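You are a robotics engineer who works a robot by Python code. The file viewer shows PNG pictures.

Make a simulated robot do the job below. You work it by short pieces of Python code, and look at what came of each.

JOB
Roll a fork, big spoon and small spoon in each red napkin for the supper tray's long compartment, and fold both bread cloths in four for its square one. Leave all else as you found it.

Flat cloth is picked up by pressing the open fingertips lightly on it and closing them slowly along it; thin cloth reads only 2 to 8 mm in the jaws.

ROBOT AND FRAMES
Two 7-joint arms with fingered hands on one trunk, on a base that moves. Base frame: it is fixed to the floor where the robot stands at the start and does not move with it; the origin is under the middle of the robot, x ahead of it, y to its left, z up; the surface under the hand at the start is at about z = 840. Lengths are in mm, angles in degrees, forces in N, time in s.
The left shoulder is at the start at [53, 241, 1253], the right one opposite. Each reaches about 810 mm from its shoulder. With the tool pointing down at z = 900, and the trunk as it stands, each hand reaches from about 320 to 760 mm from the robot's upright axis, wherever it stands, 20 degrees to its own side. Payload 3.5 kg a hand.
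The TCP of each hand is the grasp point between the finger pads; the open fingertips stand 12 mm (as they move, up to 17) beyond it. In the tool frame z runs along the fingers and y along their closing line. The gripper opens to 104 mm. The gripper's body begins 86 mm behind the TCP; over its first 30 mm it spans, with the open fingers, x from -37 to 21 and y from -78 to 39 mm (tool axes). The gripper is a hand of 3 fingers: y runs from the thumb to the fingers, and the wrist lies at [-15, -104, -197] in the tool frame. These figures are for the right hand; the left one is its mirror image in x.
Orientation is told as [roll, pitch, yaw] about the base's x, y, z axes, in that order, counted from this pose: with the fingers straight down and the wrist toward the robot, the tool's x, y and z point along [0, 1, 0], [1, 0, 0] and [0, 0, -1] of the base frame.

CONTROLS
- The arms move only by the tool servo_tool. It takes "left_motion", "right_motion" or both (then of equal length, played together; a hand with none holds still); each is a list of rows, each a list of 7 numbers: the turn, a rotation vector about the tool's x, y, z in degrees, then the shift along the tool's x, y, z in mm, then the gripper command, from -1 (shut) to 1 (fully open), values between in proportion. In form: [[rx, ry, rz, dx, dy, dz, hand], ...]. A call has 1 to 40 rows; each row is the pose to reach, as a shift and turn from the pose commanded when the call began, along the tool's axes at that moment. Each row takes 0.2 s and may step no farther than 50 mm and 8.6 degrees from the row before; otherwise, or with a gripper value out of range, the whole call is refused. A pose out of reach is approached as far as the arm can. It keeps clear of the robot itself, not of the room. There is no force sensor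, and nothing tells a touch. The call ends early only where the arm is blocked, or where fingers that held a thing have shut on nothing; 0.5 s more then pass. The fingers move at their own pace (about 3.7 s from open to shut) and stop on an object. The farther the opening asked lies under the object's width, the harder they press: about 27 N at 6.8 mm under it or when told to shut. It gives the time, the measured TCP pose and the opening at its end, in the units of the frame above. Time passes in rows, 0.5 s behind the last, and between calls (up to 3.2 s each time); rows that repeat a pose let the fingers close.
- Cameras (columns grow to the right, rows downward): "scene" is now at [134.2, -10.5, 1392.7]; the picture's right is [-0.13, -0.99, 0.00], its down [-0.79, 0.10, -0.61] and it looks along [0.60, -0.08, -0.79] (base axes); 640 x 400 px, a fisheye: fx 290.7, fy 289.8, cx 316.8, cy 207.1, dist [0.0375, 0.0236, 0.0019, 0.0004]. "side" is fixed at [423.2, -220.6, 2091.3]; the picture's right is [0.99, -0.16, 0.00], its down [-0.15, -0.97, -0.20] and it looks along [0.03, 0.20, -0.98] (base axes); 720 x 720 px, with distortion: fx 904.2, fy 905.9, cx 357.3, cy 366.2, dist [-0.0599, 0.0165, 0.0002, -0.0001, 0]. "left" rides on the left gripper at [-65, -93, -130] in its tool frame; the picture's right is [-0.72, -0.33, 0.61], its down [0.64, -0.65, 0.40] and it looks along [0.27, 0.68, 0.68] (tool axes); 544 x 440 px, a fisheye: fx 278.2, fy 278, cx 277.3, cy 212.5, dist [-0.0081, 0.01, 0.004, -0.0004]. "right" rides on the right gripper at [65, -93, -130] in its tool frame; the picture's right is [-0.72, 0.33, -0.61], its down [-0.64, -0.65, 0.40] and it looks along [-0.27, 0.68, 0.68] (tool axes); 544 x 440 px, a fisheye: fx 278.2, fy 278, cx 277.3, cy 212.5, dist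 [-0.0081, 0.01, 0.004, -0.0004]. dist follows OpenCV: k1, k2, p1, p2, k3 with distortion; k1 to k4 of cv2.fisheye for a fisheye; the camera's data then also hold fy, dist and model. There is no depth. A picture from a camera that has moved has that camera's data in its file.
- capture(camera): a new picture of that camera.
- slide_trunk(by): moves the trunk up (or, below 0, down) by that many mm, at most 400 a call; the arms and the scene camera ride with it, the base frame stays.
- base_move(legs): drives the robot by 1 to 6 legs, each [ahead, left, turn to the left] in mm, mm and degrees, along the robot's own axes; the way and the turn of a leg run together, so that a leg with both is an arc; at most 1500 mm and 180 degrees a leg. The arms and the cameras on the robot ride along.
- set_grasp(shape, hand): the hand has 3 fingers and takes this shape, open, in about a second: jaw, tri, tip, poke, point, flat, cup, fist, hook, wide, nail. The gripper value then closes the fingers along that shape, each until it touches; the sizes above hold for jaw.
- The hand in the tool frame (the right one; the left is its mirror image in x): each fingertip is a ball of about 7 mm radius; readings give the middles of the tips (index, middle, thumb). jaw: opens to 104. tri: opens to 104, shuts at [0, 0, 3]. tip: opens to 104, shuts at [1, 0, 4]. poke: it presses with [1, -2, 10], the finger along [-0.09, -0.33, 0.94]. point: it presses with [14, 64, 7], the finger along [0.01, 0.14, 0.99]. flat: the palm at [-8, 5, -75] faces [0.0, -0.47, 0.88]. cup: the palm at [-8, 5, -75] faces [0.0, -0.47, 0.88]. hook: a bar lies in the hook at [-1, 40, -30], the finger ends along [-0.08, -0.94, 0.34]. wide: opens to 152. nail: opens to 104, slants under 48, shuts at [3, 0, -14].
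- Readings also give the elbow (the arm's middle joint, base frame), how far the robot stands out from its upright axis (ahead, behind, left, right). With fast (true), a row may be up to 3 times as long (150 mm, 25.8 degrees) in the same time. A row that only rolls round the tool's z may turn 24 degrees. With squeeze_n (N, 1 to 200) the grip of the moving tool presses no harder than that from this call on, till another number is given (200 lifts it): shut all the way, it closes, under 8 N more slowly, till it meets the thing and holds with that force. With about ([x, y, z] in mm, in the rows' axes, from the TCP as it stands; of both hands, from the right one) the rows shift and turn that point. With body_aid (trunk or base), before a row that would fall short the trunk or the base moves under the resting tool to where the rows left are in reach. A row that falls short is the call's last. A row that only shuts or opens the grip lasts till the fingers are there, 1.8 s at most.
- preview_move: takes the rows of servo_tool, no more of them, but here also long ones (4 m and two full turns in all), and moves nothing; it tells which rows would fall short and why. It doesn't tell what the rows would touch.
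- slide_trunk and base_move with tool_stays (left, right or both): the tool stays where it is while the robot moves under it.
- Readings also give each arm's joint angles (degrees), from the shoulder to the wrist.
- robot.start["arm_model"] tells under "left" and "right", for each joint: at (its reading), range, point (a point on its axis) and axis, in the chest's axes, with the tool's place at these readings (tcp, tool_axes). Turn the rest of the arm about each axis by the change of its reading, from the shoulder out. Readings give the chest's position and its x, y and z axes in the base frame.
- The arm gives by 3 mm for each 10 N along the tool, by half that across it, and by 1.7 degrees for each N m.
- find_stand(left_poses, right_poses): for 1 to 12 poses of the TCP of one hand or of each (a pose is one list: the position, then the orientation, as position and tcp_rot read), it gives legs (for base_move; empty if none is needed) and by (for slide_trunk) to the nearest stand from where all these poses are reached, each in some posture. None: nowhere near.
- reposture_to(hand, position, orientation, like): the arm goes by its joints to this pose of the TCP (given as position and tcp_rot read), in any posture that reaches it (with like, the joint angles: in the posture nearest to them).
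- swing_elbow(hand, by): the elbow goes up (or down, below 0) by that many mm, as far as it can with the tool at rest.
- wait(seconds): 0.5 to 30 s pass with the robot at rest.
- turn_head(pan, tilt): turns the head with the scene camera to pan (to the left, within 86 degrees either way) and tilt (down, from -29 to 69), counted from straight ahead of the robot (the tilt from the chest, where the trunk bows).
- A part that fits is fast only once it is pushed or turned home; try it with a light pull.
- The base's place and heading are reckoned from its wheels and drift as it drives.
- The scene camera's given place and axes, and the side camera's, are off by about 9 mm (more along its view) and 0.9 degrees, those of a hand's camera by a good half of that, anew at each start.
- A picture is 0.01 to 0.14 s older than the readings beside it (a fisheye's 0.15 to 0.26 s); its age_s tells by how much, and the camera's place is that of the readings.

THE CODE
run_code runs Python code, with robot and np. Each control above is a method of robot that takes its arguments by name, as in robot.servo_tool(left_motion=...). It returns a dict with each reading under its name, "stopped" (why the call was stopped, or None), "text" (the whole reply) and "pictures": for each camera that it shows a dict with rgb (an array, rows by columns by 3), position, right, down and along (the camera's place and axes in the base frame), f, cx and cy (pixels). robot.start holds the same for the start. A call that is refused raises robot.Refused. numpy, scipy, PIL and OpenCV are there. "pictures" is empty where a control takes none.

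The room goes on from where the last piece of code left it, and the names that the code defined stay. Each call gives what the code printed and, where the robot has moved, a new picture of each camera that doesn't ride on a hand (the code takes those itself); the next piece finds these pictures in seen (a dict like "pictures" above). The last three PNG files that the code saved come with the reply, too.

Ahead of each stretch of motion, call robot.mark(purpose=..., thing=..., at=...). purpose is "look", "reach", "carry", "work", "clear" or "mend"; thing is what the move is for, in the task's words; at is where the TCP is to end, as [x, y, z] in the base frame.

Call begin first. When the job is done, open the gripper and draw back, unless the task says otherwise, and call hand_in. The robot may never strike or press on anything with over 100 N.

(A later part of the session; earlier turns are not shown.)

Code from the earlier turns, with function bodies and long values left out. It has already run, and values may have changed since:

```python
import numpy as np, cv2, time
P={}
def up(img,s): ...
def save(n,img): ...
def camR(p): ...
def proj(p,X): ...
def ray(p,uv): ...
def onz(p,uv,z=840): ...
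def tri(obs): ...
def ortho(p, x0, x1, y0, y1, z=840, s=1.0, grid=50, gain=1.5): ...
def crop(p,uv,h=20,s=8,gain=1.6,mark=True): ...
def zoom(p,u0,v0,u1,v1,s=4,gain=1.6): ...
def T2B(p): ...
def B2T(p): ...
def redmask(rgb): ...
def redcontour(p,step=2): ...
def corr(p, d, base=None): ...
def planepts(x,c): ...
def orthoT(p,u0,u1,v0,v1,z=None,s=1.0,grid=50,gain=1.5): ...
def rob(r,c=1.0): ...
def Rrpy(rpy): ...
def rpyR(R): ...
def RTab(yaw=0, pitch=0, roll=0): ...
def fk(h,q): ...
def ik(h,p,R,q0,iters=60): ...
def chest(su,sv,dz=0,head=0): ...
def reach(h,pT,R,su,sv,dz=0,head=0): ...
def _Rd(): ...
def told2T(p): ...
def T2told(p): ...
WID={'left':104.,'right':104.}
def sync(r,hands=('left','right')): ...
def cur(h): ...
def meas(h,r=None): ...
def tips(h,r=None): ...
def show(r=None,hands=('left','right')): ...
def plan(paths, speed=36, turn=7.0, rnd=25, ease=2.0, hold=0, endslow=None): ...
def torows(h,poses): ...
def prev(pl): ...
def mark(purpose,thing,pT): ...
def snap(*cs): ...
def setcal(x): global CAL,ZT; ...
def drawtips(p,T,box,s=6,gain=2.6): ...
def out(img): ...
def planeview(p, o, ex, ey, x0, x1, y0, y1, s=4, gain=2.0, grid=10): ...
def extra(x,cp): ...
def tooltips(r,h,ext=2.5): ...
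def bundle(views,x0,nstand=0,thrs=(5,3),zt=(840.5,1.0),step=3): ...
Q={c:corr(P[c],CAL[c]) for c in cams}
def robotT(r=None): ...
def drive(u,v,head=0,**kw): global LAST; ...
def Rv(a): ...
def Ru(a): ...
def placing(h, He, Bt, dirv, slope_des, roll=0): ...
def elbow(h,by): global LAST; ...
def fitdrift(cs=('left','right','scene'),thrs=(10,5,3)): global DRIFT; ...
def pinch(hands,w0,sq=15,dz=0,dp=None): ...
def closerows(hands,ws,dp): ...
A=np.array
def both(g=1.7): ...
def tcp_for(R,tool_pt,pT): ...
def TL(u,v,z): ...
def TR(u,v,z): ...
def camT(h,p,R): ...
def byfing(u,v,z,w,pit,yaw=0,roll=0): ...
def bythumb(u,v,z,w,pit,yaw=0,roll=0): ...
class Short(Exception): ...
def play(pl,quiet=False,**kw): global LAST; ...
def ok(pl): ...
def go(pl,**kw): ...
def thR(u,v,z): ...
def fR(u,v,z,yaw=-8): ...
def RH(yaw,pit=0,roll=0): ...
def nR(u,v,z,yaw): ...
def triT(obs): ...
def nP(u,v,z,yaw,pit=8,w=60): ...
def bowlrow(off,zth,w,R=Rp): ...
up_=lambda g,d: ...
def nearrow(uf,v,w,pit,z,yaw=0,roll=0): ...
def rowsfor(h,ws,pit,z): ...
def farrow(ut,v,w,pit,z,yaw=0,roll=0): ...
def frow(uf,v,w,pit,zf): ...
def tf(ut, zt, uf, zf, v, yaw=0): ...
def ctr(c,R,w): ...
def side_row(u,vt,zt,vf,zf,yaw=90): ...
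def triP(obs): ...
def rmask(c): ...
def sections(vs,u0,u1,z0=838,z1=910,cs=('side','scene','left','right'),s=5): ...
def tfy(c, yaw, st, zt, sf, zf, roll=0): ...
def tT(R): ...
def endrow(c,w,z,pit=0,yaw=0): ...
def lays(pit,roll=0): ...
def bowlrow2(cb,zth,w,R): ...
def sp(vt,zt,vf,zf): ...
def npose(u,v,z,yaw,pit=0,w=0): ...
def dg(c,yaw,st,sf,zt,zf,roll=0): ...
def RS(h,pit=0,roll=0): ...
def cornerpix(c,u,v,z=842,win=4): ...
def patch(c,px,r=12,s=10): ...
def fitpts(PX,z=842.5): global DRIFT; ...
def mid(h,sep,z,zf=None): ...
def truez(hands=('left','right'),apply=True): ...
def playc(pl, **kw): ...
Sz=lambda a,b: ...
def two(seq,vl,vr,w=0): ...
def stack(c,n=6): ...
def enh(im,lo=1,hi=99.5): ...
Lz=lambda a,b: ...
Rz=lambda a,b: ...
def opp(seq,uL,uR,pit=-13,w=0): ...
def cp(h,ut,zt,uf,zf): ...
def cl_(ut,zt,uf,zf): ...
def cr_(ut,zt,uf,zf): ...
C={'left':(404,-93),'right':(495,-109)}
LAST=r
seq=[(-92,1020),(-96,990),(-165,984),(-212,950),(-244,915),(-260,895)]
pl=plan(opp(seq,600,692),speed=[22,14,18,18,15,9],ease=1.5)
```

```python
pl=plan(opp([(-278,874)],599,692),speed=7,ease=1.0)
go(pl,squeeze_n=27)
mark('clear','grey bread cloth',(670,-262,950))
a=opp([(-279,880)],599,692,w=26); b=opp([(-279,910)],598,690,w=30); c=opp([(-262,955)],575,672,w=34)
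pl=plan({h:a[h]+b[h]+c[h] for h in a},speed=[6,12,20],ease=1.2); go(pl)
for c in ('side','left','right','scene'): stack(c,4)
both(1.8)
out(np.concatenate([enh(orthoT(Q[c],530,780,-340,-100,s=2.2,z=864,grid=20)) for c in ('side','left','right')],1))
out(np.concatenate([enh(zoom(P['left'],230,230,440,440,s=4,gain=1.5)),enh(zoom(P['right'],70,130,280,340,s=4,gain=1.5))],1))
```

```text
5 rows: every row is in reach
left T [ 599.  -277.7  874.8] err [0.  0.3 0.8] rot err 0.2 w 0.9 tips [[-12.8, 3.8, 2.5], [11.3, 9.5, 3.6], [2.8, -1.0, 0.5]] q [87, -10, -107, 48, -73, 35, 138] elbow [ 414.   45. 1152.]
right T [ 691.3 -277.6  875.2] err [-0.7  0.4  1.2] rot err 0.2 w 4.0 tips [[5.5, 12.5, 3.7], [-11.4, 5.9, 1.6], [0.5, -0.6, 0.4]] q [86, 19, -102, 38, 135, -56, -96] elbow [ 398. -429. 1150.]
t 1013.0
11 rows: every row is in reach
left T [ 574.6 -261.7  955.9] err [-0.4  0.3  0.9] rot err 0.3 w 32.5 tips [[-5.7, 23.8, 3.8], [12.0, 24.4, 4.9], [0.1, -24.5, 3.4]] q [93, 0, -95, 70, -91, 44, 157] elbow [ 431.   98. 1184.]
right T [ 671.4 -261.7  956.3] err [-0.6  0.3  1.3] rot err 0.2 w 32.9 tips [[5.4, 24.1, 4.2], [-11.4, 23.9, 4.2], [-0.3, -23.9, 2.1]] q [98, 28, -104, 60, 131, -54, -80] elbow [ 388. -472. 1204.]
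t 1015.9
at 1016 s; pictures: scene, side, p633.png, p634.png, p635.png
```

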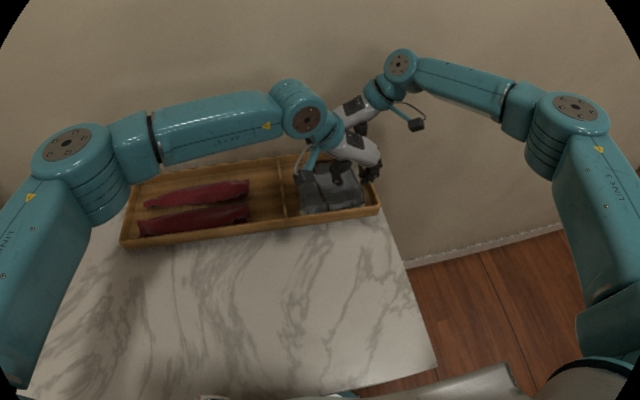

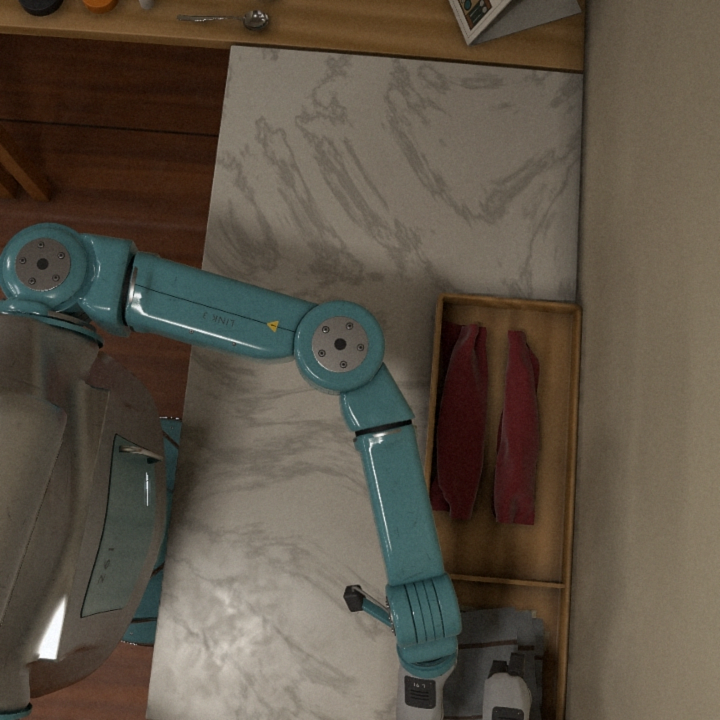

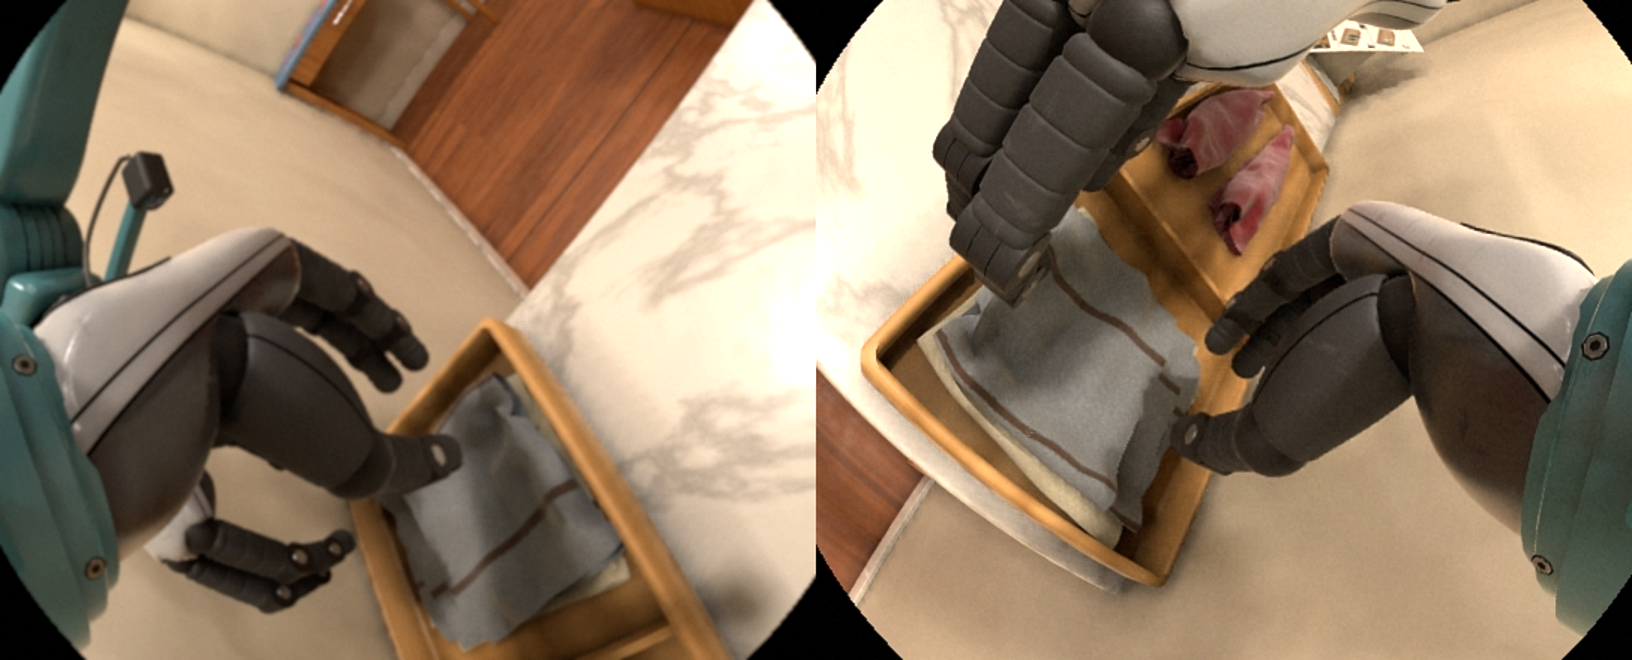

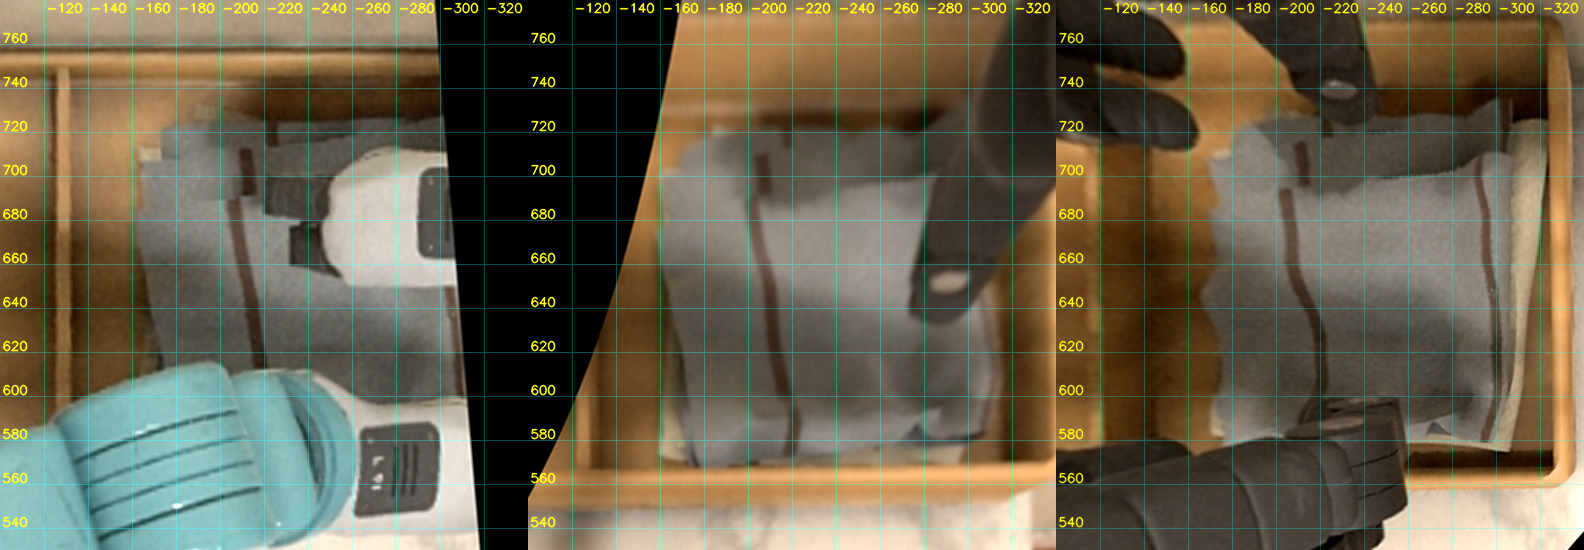

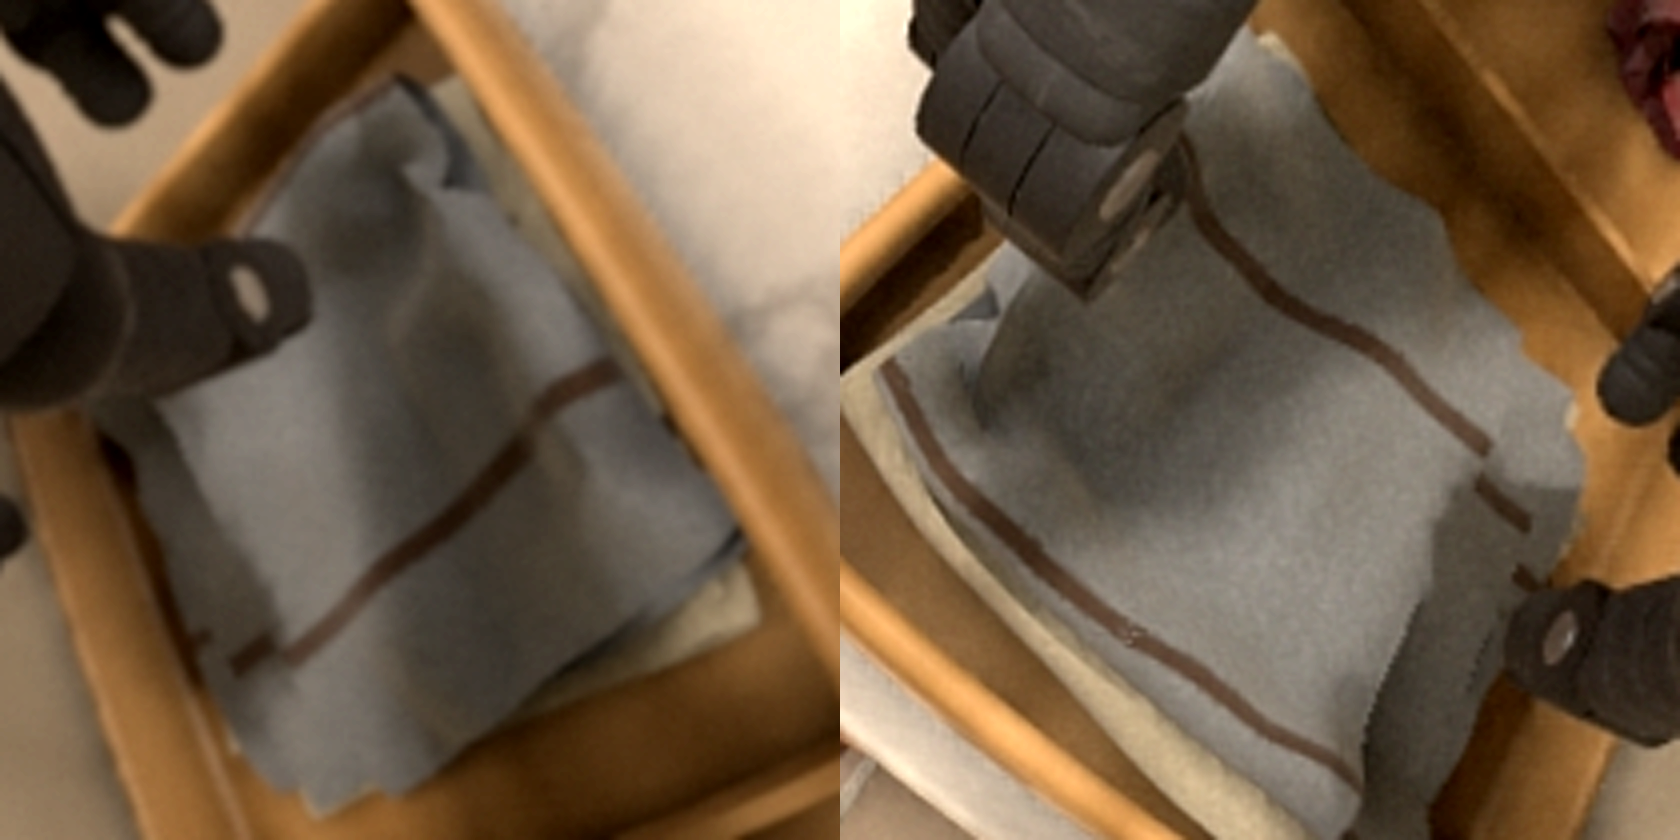

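```python
pl=plan({'left':[(A([500,-130,1000.]),RTab(-92,-8),60),(A([400,30,1010.]),RTab(-95,-5),90)],'right':[(A([590,-290,1000.]),RTab(84,-8),60),(A([420,-330,1010.]),RTab(70,-5),90)]},speed=30,turn=7,ease=2)
mark('clear','supper tray',(420,-330,1010))
go(pl)
for c in ('side','left','right','scene'): stack(c,4)
out(enh(orthoT(Q['side'],520,780,-330,290,s=2.4,z=865,grid=50)))
out(enh(zoom(P['scene'],110,130,400,260,s=5,gain=1.4)))
both(1.7)
```

```text
14 rows: every row is in reach
left T [ 399.2   30.1 1010.6] err [-0.8  0.1  0.6] rot err 0.3 w 91.1 tips [[-5.9, 52.2, 4.7], [11.0, 51.8, 3.9], [-0.5, -52.7, 3.0]] q [99, 65, -92, 136, -79, 54, 153] elbow [ 296.  390. 1212.]
right T [ 419.5 -329.5 1010.7] err [-0.5  0.5  0.7] rot err 0.4 w 90.5 tips [[7.1, 51.1, 3.9], [-10.7, 52.2, 4.5], [-0.9, -52.3, 3.1]] q [125, 77, -121, 134, 102, -45, -24] elbow [ 191. -636. 1238.]
t 1019.0
at 1019 s; pictures: scene, side, p636.png, p637.png, p638.png
```

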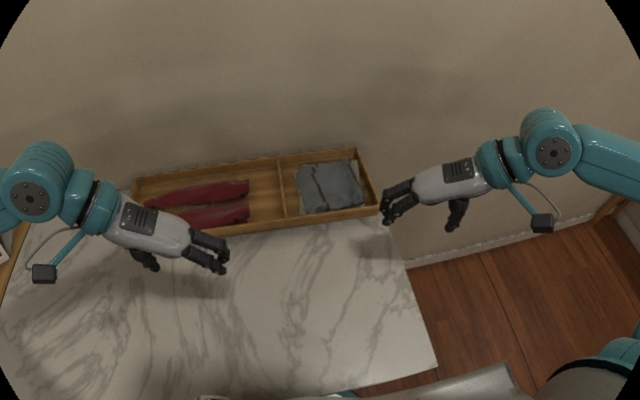

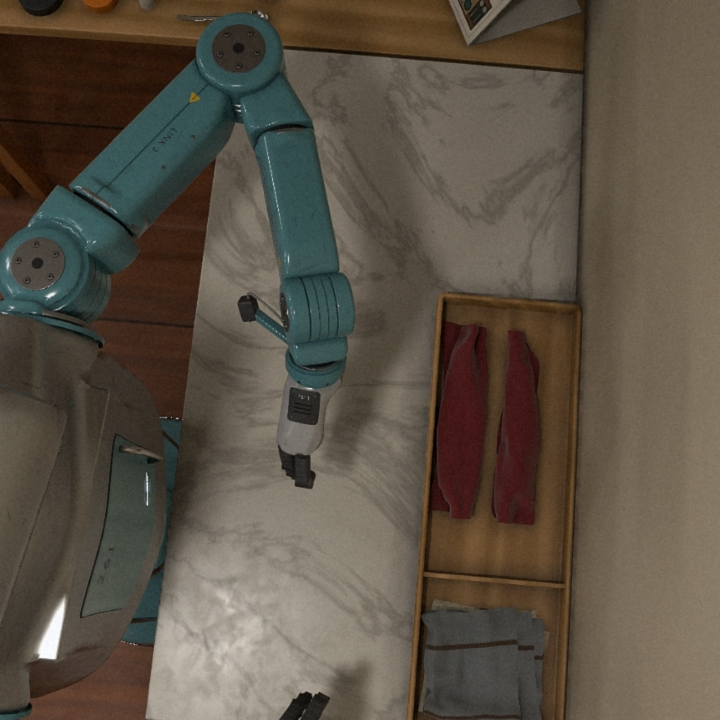

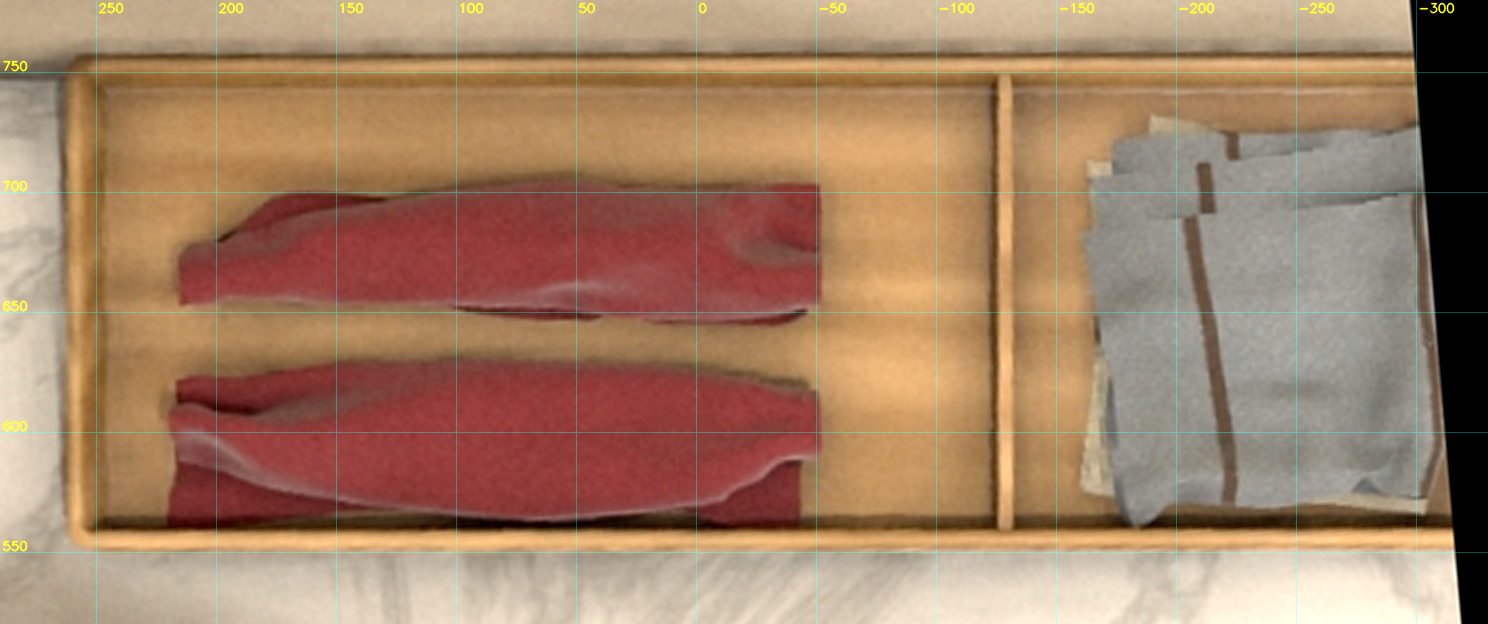

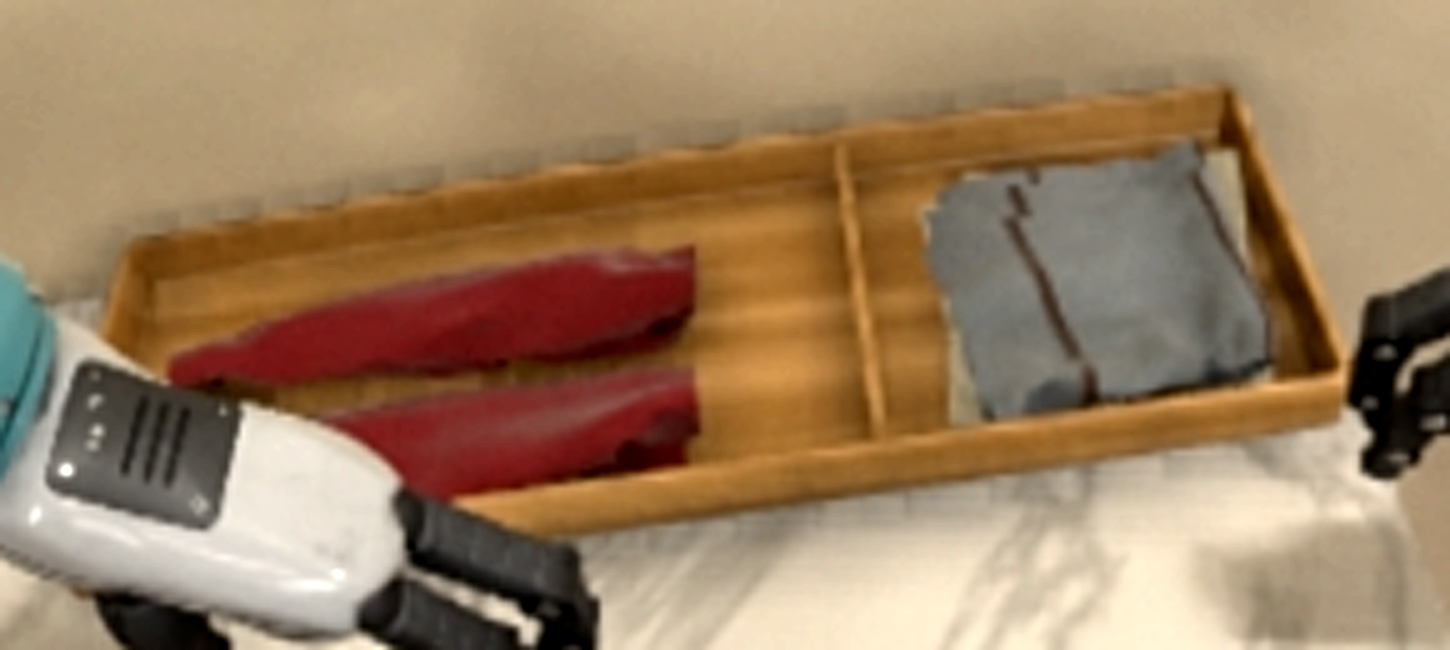

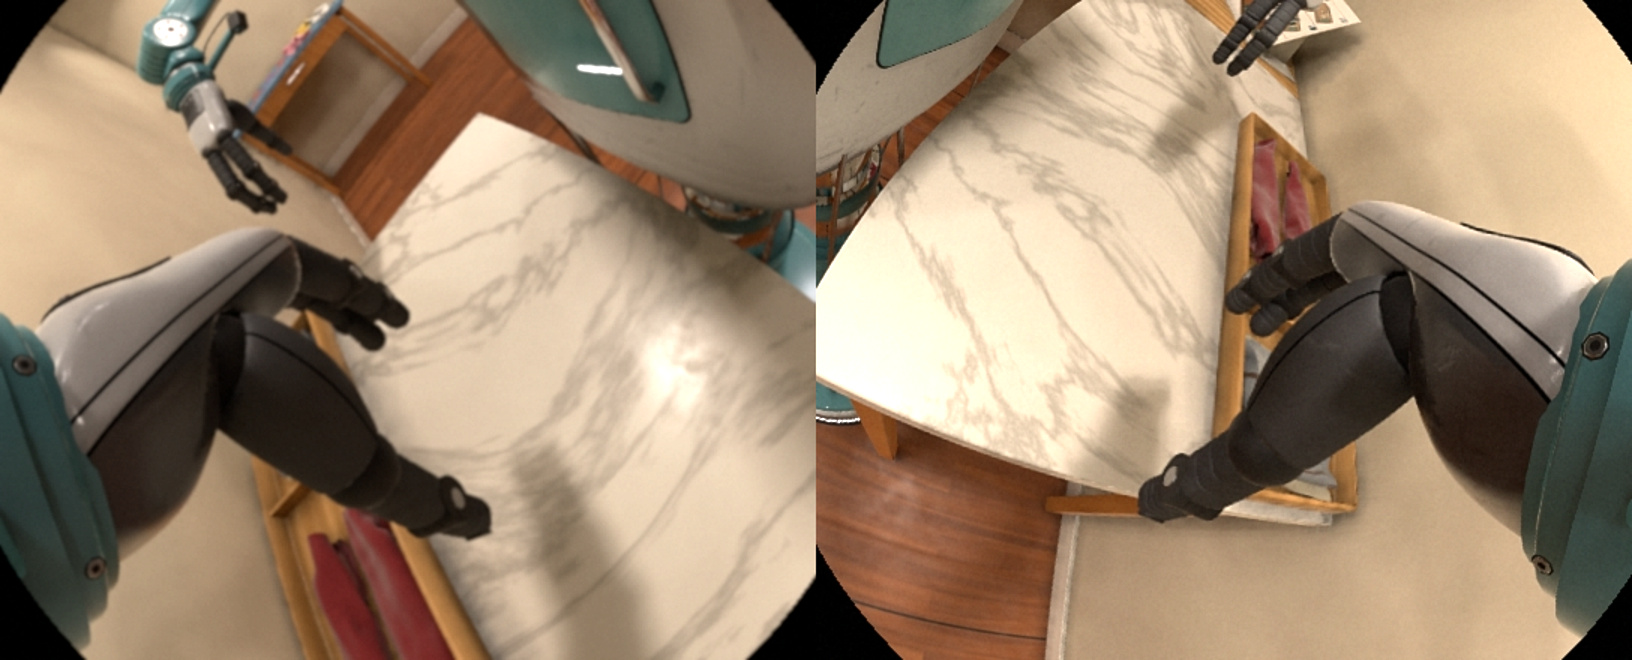

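```python
s0=robot.start['pictures']['side']['rgb']; s1=P['side']['rgb']
out(np.clip(np.concatenate([s0,s1],1).astype(float)*1.7,0,255).astype(np.uint8))
```

```text
at 1019 s; pictures: p639.png
```

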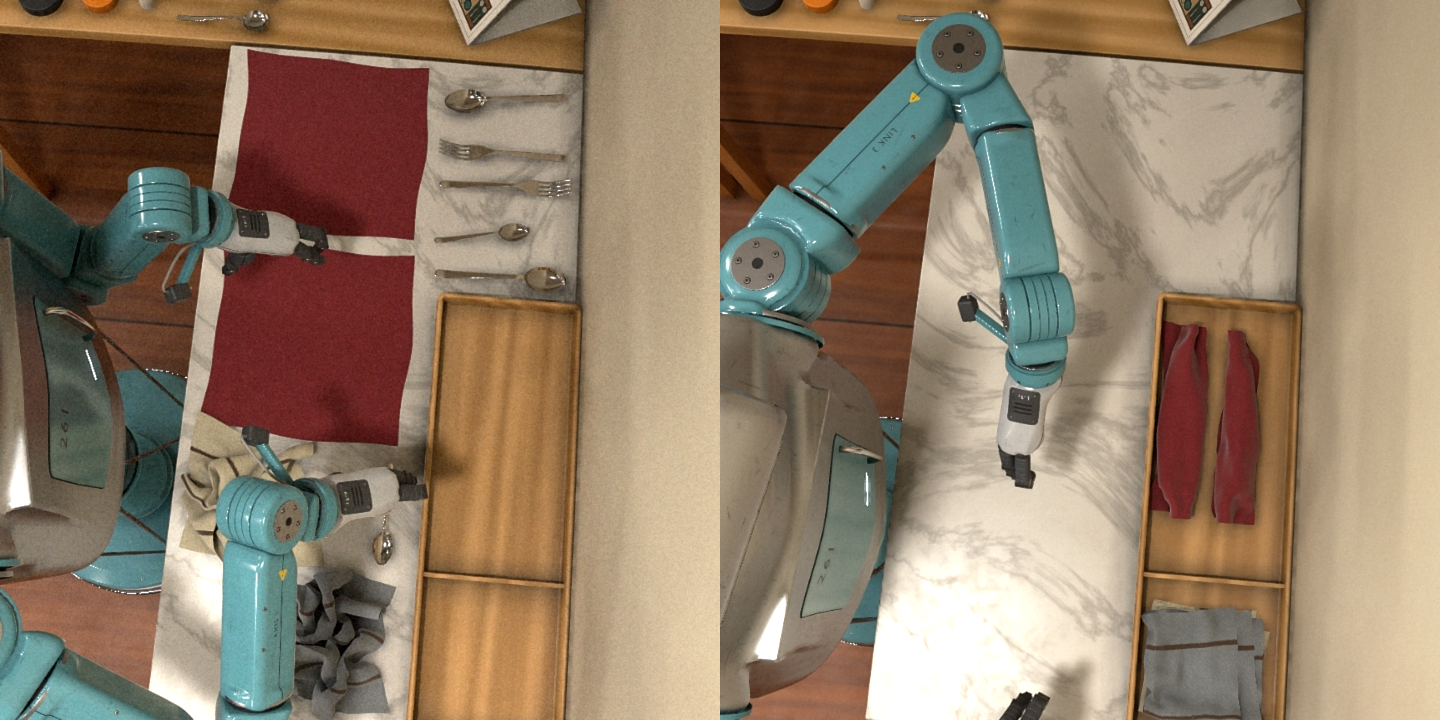

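Request:
hand_in()

```text
Handed in.
```

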